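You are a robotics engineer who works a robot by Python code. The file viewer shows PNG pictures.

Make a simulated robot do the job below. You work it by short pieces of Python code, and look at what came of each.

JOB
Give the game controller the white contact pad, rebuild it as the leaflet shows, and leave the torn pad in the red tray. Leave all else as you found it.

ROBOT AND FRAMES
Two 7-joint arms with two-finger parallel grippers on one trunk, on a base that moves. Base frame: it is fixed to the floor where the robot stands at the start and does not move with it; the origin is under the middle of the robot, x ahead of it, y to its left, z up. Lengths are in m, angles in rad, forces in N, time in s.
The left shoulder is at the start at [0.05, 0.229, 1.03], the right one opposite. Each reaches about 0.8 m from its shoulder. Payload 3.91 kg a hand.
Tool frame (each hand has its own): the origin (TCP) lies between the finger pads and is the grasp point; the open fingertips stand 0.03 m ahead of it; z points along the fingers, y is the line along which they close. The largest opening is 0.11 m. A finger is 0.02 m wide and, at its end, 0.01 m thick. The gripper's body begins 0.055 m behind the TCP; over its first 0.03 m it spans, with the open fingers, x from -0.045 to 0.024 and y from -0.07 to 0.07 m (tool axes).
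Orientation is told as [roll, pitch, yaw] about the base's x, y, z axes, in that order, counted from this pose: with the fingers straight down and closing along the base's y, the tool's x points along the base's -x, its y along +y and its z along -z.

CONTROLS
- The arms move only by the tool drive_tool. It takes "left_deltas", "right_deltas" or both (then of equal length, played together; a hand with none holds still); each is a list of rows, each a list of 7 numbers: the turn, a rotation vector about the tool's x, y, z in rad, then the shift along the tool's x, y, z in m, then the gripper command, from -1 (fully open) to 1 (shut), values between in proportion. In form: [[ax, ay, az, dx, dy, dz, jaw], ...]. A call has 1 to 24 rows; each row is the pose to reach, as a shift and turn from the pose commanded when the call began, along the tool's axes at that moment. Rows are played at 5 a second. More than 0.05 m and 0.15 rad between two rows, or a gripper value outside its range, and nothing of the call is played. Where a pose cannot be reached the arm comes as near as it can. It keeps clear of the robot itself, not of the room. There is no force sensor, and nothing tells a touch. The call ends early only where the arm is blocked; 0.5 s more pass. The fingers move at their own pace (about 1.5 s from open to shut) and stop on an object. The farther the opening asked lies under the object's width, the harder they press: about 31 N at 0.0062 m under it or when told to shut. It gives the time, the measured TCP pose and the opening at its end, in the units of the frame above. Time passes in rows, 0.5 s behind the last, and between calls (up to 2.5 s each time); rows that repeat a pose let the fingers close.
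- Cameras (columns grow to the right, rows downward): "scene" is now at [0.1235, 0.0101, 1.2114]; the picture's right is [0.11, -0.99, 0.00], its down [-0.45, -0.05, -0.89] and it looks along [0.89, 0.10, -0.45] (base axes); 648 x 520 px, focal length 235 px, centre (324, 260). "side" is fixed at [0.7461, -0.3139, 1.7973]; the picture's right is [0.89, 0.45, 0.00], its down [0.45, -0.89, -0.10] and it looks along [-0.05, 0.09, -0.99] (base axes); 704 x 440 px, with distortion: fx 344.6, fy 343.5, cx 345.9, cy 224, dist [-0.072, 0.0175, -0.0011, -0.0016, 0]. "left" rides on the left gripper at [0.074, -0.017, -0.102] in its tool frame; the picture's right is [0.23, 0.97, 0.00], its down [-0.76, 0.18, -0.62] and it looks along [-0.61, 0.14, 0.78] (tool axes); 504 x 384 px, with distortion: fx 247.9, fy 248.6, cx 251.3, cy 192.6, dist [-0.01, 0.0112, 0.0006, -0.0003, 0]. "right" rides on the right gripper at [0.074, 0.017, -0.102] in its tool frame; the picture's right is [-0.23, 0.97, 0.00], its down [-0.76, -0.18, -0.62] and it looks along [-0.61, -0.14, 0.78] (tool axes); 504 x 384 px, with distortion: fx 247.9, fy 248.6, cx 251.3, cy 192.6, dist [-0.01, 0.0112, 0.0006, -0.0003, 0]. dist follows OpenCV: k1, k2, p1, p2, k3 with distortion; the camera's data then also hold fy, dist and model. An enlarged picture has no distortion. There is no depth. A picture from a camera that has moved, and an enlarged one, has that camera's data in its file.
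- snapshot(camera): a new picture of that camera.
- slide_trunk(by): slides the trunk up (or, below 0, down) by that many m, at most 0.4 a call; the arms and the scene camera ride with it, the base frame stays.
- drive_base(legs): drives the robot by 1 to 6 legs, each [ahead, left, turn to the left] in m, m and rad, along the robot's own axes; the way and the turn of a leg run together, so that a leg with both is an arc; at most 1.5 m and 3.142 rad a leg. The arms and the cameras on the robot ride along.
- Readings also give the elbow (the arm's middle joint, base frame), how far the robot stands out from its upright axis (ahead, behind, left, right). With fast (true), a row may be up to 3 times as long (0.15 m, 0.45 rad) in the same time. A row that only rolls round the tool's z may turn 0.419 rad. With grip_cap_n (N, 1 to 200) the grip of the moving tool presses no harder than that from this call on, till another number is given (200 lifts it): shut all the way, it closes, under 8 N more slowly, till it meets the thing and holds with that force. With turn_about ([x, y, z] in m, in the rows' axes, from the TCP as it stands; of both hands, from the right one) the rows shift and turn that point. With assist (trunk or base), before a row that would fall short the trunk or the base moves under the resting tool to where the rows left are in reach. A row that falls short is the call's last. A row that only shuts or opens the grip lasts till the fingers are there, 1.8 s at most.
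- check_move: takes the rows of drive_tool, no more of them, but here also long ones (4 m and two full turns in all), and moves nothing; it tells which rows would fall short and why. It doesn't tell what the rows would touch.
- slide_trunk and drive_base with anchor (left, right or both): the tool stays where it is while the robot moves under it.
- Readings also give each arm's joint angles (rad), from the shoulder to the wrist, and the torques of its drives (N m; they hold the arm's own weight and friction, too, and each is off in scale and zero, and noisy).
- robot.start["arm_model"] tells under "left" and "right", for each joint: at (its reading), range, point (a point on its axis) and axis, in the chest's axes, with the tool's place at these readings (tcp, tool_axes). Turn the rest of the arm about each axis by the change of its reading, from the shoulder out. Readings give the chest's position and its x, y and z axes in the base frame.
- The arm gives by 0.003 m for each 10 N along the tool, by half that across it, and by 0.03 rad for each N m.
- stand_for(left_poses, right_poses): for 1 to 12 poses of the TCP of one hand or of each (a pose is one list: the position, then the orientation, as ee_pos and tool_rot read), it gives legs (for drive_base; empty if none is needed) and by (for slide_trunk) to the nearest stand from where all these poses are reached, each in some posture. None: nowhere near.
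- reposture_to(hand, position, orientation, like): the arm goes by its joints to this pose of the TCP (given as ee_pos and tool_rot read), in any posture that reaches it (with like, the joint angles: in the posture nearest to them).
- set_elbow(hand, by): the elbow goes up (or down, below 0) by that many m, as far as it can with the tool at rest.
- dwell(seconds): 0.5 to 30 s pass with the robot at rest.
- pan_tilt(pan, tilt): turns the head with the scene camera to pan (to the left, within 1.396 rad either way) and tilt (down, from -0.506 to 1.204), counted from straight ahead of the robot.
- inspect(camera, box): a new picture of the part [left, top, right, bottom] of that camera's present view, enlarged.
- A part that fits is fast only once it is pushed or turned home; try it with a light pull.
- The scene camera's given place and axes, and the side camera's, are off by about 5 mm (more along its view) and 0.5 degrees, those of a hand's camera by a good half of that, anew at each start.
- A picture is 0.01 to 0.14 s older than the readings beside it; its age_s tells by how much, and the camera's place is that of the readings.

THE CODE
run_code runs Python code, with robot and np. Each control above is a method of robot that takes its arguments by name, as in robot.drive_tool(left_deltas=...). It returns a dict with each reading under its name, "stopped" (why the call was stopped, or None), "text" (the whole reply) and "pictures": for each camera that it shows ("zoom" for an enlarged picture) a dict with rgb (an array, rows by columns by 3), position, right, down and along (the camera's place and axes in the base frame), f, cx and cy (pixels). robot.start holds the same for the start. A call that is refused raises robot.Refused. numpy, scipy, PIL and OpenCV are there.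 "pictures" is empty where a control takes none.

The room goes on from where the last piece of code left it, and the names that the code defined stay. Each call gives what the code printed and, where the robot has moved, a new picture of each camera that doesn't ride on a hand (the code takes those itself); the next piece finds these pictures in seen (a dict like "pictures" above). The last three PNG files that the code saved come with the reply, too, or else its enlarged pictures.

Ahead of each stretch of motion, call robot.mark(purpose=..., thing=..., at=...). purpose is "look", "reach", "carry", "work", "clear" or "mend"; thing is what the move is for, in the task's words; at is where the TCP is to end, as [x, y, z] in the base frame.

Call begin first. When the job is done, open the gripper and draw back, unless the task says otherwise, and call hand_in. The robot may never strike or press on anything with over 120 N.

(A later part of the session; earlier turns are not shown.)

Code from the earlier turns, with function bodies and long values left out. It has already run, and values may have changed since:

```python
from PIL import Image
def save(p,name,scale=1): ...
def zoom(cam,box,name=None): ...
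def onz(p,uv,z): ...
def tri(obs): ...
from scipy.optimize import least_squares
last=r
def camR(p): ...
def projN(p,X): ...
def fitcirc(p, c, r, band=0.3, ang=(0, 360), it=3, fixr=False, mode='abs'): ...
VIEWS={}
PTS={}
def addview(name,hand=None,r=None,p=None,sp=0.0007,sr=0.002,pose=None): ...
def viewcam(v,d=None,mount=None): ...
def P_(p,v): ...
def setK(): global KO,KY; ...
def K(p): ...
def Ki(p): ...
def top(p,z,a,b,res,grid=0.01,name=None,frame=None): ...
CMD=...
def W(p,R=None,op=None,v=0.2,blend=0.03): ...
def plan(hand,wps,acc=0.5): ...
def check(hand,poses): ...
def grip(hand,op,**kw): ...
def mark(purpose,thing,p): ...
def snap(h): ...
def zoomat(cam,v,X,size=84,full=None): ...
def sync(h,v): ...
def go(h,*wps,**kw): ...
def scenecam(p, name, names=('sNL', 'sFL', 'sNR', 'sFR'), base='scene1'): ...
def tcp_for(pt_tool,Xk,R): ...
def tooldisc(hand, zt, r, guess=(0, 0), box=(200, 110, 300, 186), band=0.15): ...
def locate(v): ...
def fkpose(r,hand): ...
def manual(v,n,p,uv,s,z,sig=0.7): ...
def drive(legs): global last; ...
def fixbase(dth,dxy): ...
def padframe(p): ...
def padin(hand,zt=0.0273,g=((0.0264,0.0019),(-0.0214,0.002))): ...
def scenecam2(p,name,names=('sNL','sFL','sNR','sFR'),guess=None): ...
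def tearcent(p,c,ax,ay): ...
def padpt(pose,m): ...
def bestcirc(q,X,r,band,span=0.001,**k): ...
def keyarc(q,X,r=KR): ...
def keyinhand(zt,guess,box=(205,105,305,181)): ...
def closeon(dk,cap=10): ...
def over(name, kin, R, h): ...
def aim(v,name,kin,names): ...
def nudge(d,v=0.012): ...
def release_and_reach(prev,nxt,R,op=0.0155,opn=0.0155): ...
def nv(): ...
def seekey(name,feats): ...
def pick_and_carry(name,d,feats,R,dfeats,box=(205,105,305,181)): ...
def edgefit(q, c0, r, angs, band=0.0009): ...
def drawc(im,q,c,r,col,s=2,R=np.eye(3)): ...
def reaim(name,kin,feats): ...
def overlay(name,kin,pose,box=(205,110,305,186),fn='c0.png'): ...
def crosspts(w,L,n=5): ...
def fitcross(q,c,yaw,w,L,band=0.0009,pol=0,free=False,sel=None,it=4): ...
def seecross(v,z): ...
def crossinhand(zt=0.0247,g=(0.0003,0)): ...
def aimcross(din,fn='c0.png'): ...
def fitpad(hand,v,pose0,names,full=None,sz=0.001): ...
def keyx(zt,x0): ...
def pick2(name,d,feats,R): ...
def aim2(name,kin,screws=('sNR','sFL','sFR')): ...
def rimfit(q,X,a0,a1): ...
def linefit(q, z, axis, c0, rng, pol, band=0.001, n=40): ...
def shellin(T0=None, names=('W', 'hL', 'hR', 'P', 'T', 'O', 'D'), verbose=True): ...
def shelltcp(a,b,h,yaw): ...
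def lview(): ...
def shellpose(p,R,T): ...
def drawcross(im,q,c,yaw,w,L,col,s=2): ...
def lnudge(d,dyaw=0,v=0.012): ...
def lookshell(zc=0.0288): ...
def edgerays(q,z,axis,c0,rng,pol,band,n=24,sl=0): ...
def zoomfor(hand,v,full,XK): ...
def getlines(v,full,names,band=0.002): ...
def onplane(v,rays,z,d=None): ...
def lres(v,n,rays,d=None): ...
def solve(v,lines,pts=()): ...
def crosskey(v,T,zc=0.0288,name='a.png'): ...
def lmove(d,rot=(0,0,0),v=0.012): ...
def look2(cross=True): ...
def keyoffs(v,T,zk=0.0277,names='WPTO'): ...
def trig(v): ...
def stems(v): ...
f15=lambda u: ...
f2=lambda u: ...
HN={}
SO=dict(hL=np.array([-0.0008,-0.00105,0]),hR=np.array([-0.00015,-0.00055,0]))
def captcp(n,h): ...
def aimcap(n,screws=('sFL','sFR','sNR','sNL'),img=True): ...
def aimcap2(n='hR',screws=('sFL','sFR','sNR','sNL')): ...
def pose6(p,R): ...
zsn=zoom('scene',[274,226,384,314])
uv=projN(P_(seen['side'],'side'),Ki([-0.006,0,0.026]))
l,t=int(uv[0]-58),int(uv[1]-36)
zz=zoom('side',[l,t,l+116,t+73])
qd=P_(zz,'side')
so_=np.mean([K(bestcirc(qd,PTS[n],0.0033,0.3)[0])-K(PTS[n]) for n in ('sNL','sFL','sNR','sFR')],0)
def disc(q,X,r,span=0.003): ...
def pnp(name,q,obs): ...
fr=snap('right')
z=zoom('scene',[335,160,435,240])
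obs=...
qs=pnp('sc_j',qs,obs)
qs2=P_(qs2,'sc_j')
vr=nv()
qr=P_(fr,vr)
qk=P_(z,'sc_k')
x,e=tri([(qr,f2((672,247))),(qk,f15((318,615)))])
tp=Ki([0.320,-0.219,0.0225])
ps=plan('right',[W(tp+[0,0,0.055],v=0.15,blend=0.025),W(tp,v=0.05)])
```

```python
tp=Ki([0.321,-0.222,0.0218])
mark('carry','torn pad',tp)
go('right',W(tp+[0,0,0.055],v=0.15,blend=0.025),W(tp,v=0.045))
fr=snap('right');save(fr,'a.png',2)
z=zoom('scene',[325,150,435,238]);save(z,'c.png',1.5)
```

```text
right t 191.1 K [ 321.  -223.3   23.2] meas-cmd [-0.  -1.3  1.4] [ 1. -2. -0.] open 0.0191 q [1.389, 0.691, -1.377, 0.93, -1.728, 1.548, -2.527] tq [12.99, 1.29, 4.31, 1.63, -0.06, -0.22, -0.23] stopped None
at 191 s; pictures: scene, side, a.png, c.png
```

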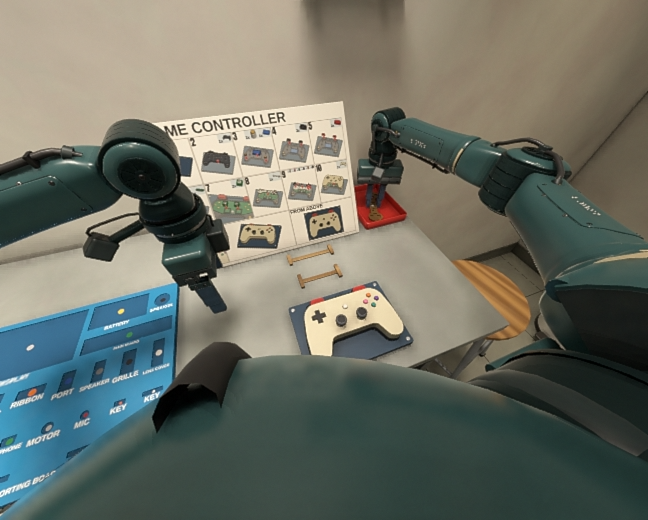

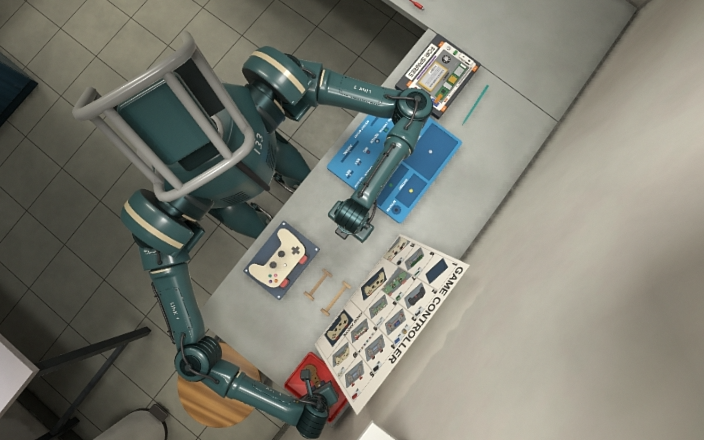

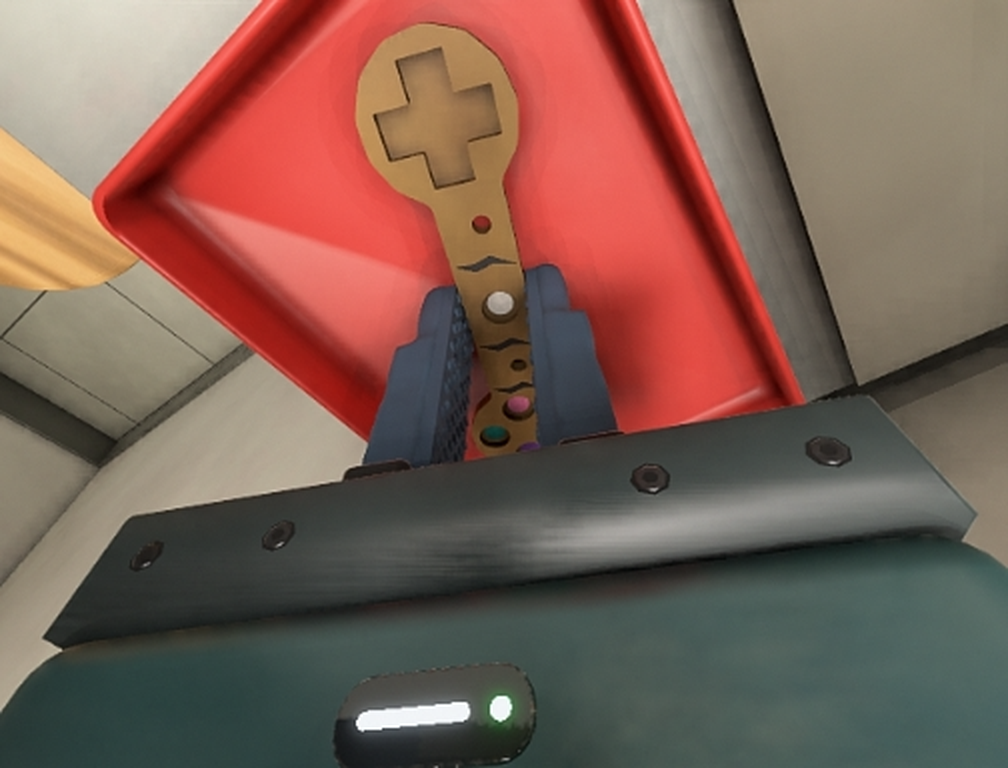

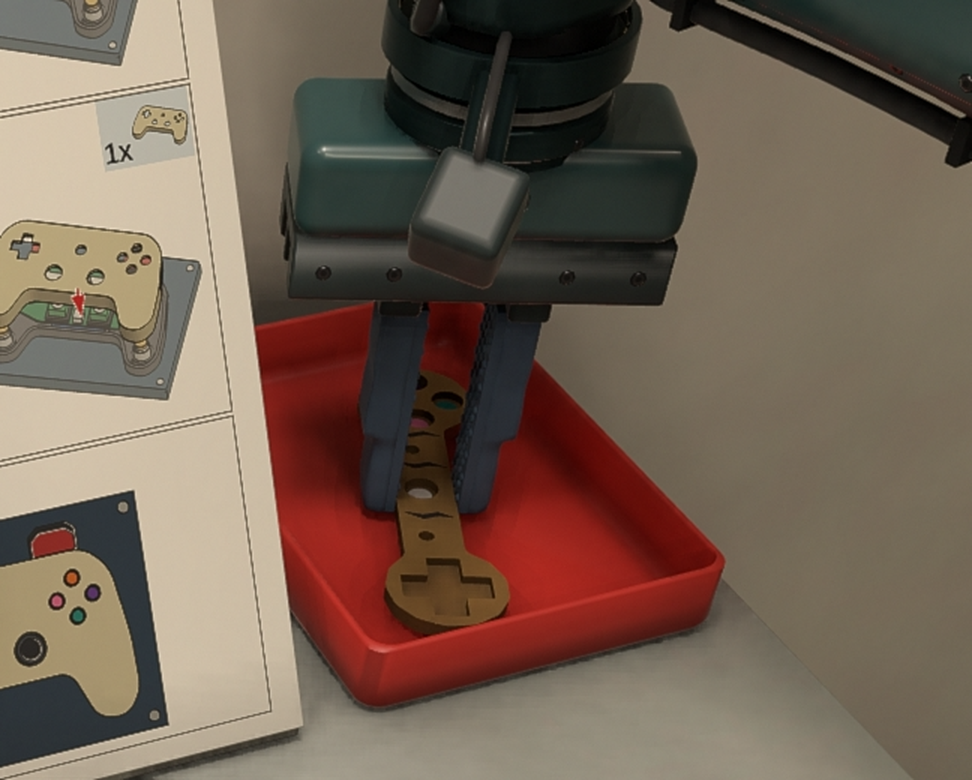

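```python
p0=CMD['right']['p'].copy();end=Ki([0.15,-0.235,0.135])
mark('clear','torn pad',end)
grip('right',0.034)
go('right',W(p0+[0,0,0.07],v=0.12,blend=0.03),W(end,op=0.07,v=0.2))
z=zoom('scene',[325,150,435,238]);save(z,'a.png',1.5)
z=zoom('scene',[280,262,420,374]);save(z,'b.png',1.5)
z=zoom('scene',[225,195,355,265]);save(z,'c.png',1.5)
```

```text
right t 191.7 K [ 321.2 -222.7   23.1] meas-cmd [ 0.2 -0.7  1.3] [ 1. -2. -0.] open 0.0339 q [1.389, 0.689, -1.377, 0.93, -1.728, 1.548, -2.525] tq [13.48, 1.35, 4.05, 2.07, -0.05, -0.13, -0.22] stopped None
right t 194.3 K [ 150.4 -235.3  136. ] meas-cmd [ 0.4 -0.3  1. ] [3. 3. 3.] open 0.0698 q [1.471, 1.246, -1.255, 1.817, -1.545, 1.794, -2.187] tq [8.09, 0.12, 5.21, 0.13, -0.01, -0.04, -0.18] stopped None
at 194 s; pictures: scene, side, a.png, b.png, c.png
```

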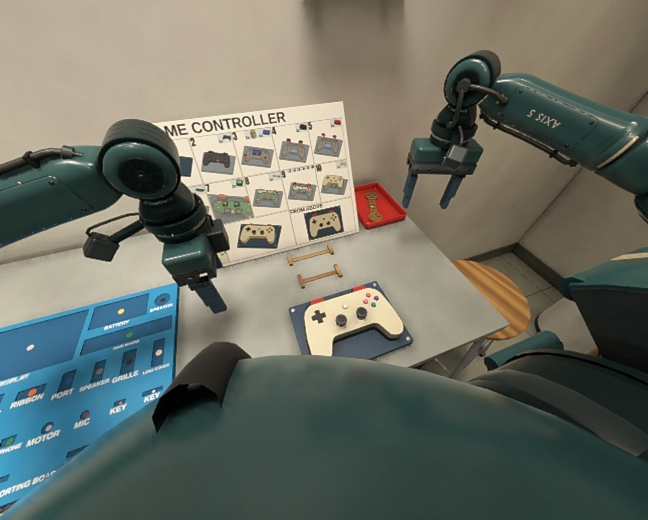

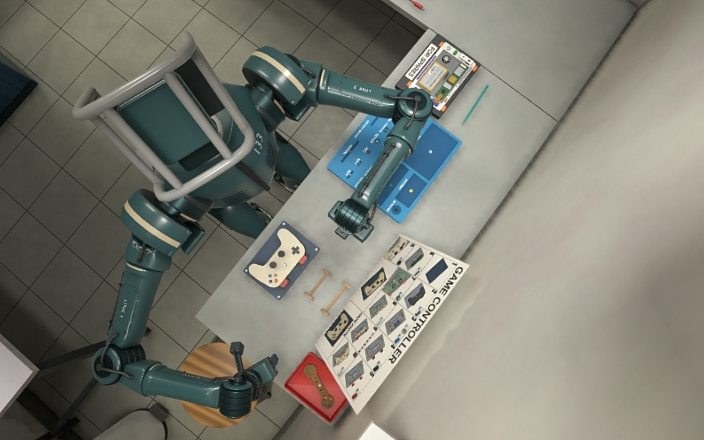

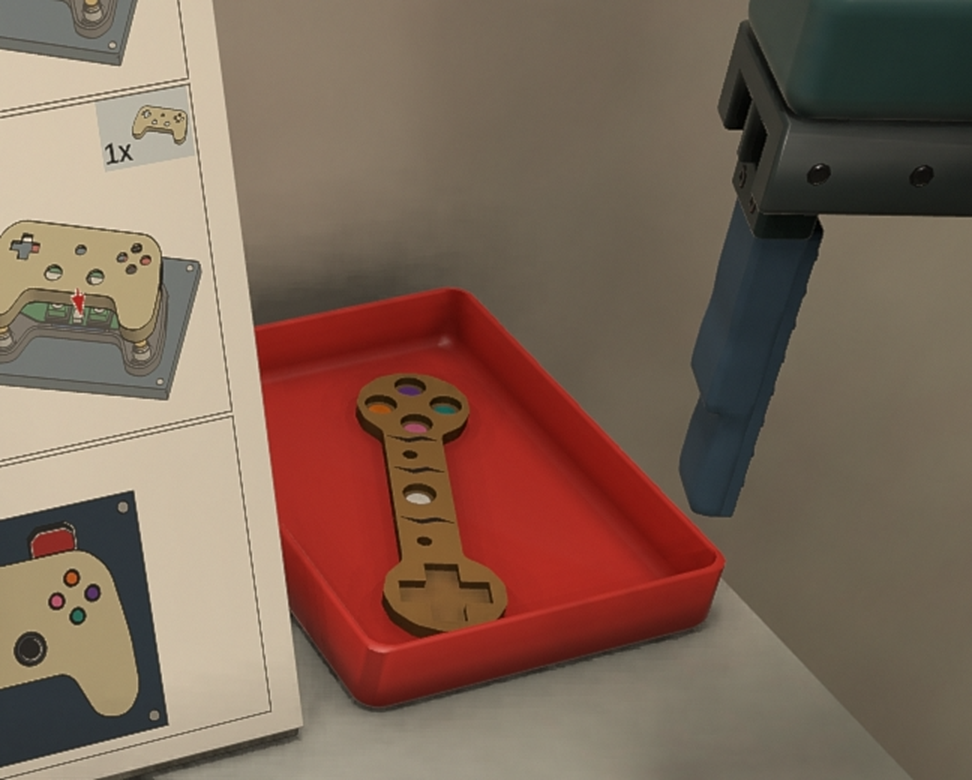

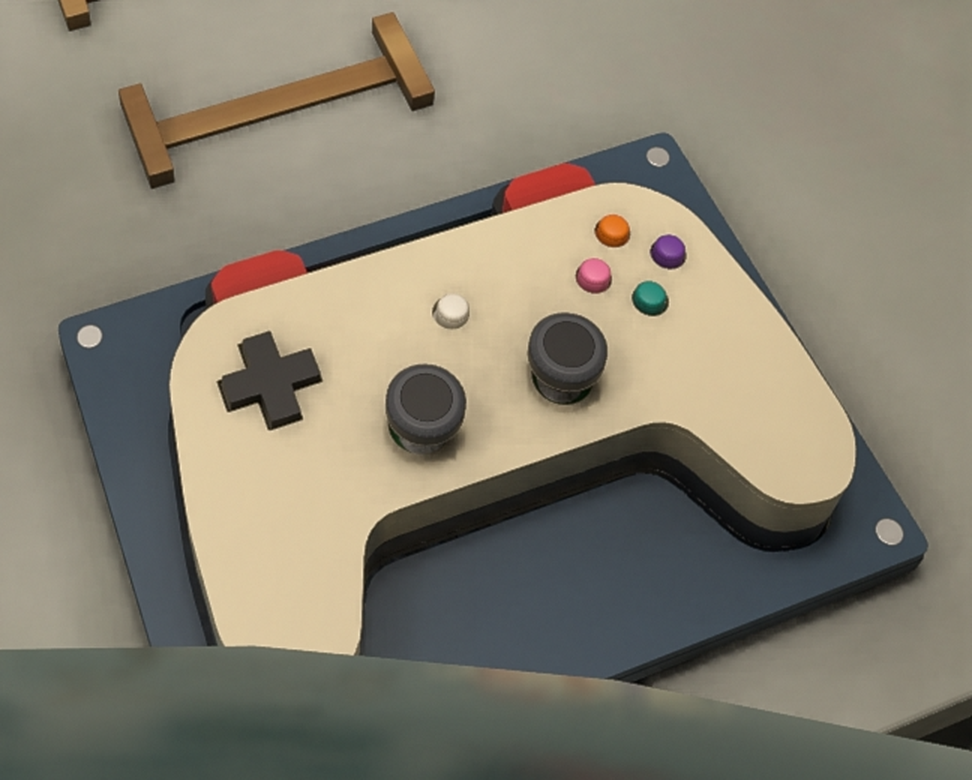

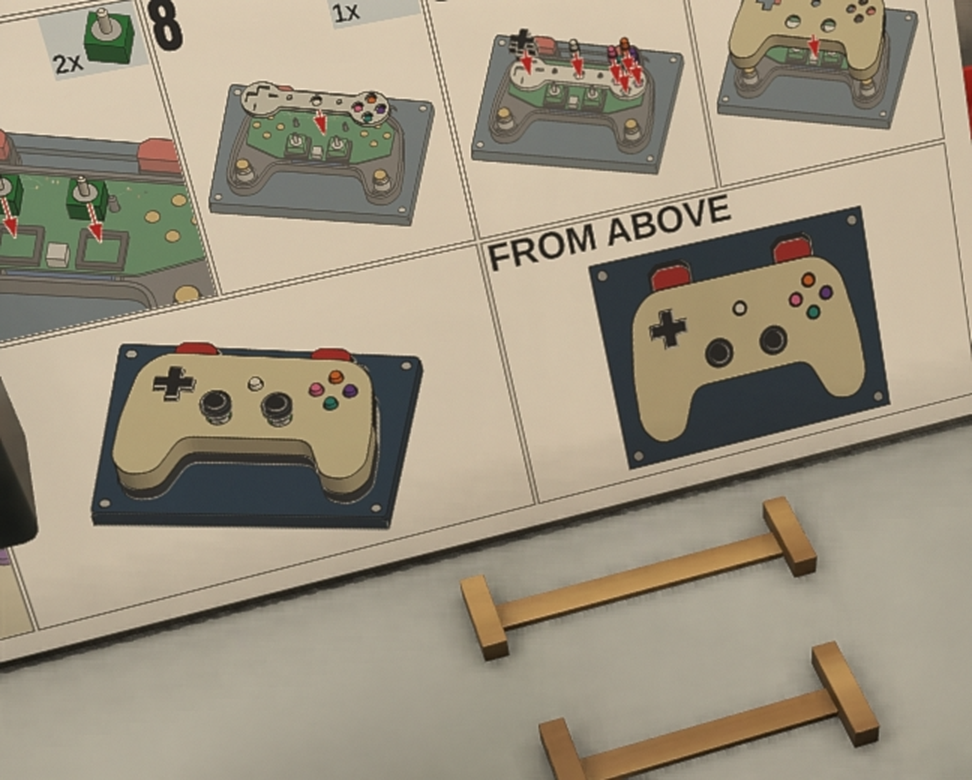

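```python
A0=robot.start['pictures']['side']['rgb'];A1=snap('side')['rgb']
crop=lambda A:np.array(Image.fromarray(A[10:440,170:520]).resize((700,860),Image.LANCZOS))
Image.fromarray(np.hstack([crop(A0),crop(A1)])).save('a.png');print(last['left_opening'],last['right_opening'])
```

```text
0.0822 0.0698
at 194 s; pictures: a.png
```

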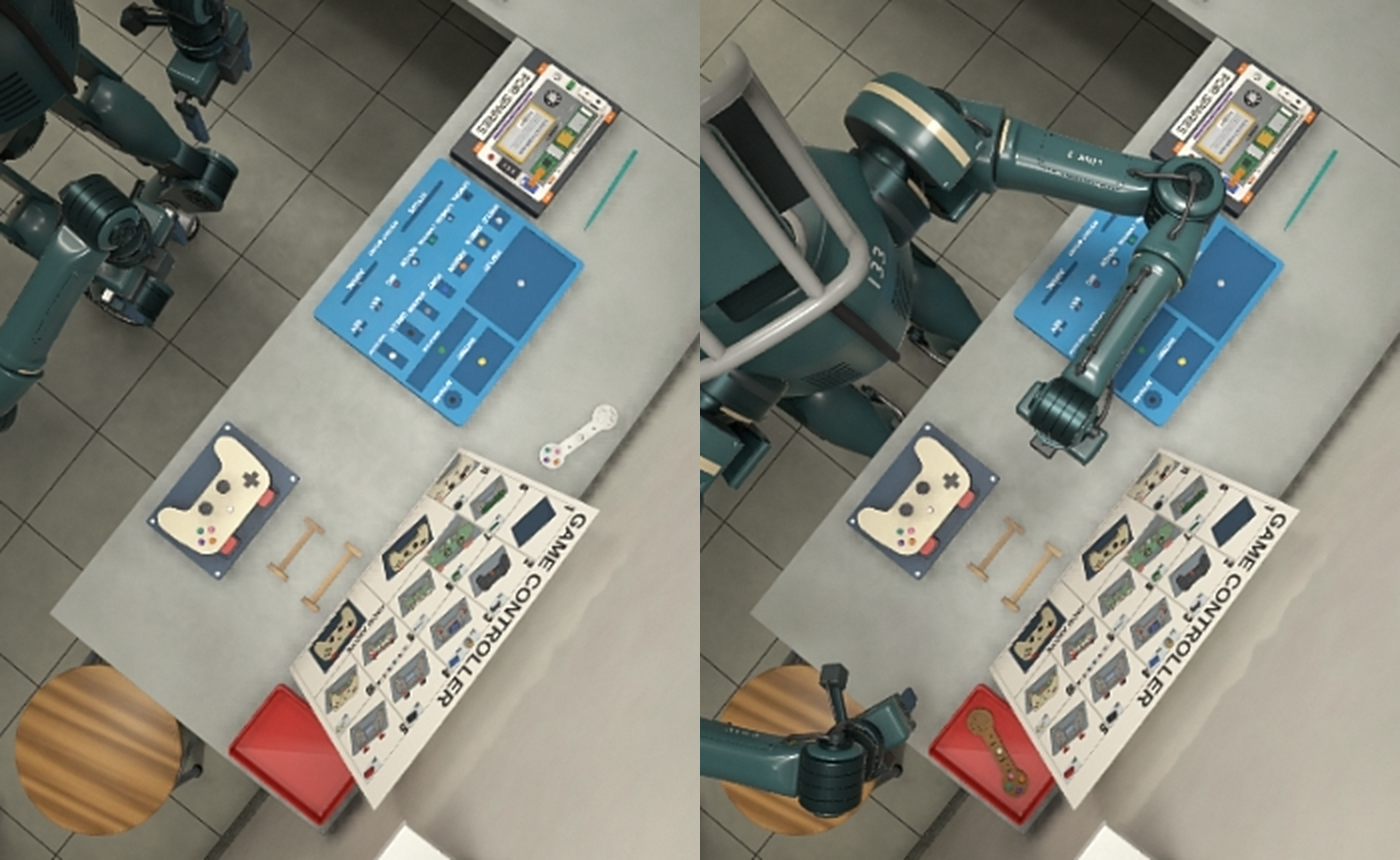

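Request:
hand_in()

```text
Handed in.
```

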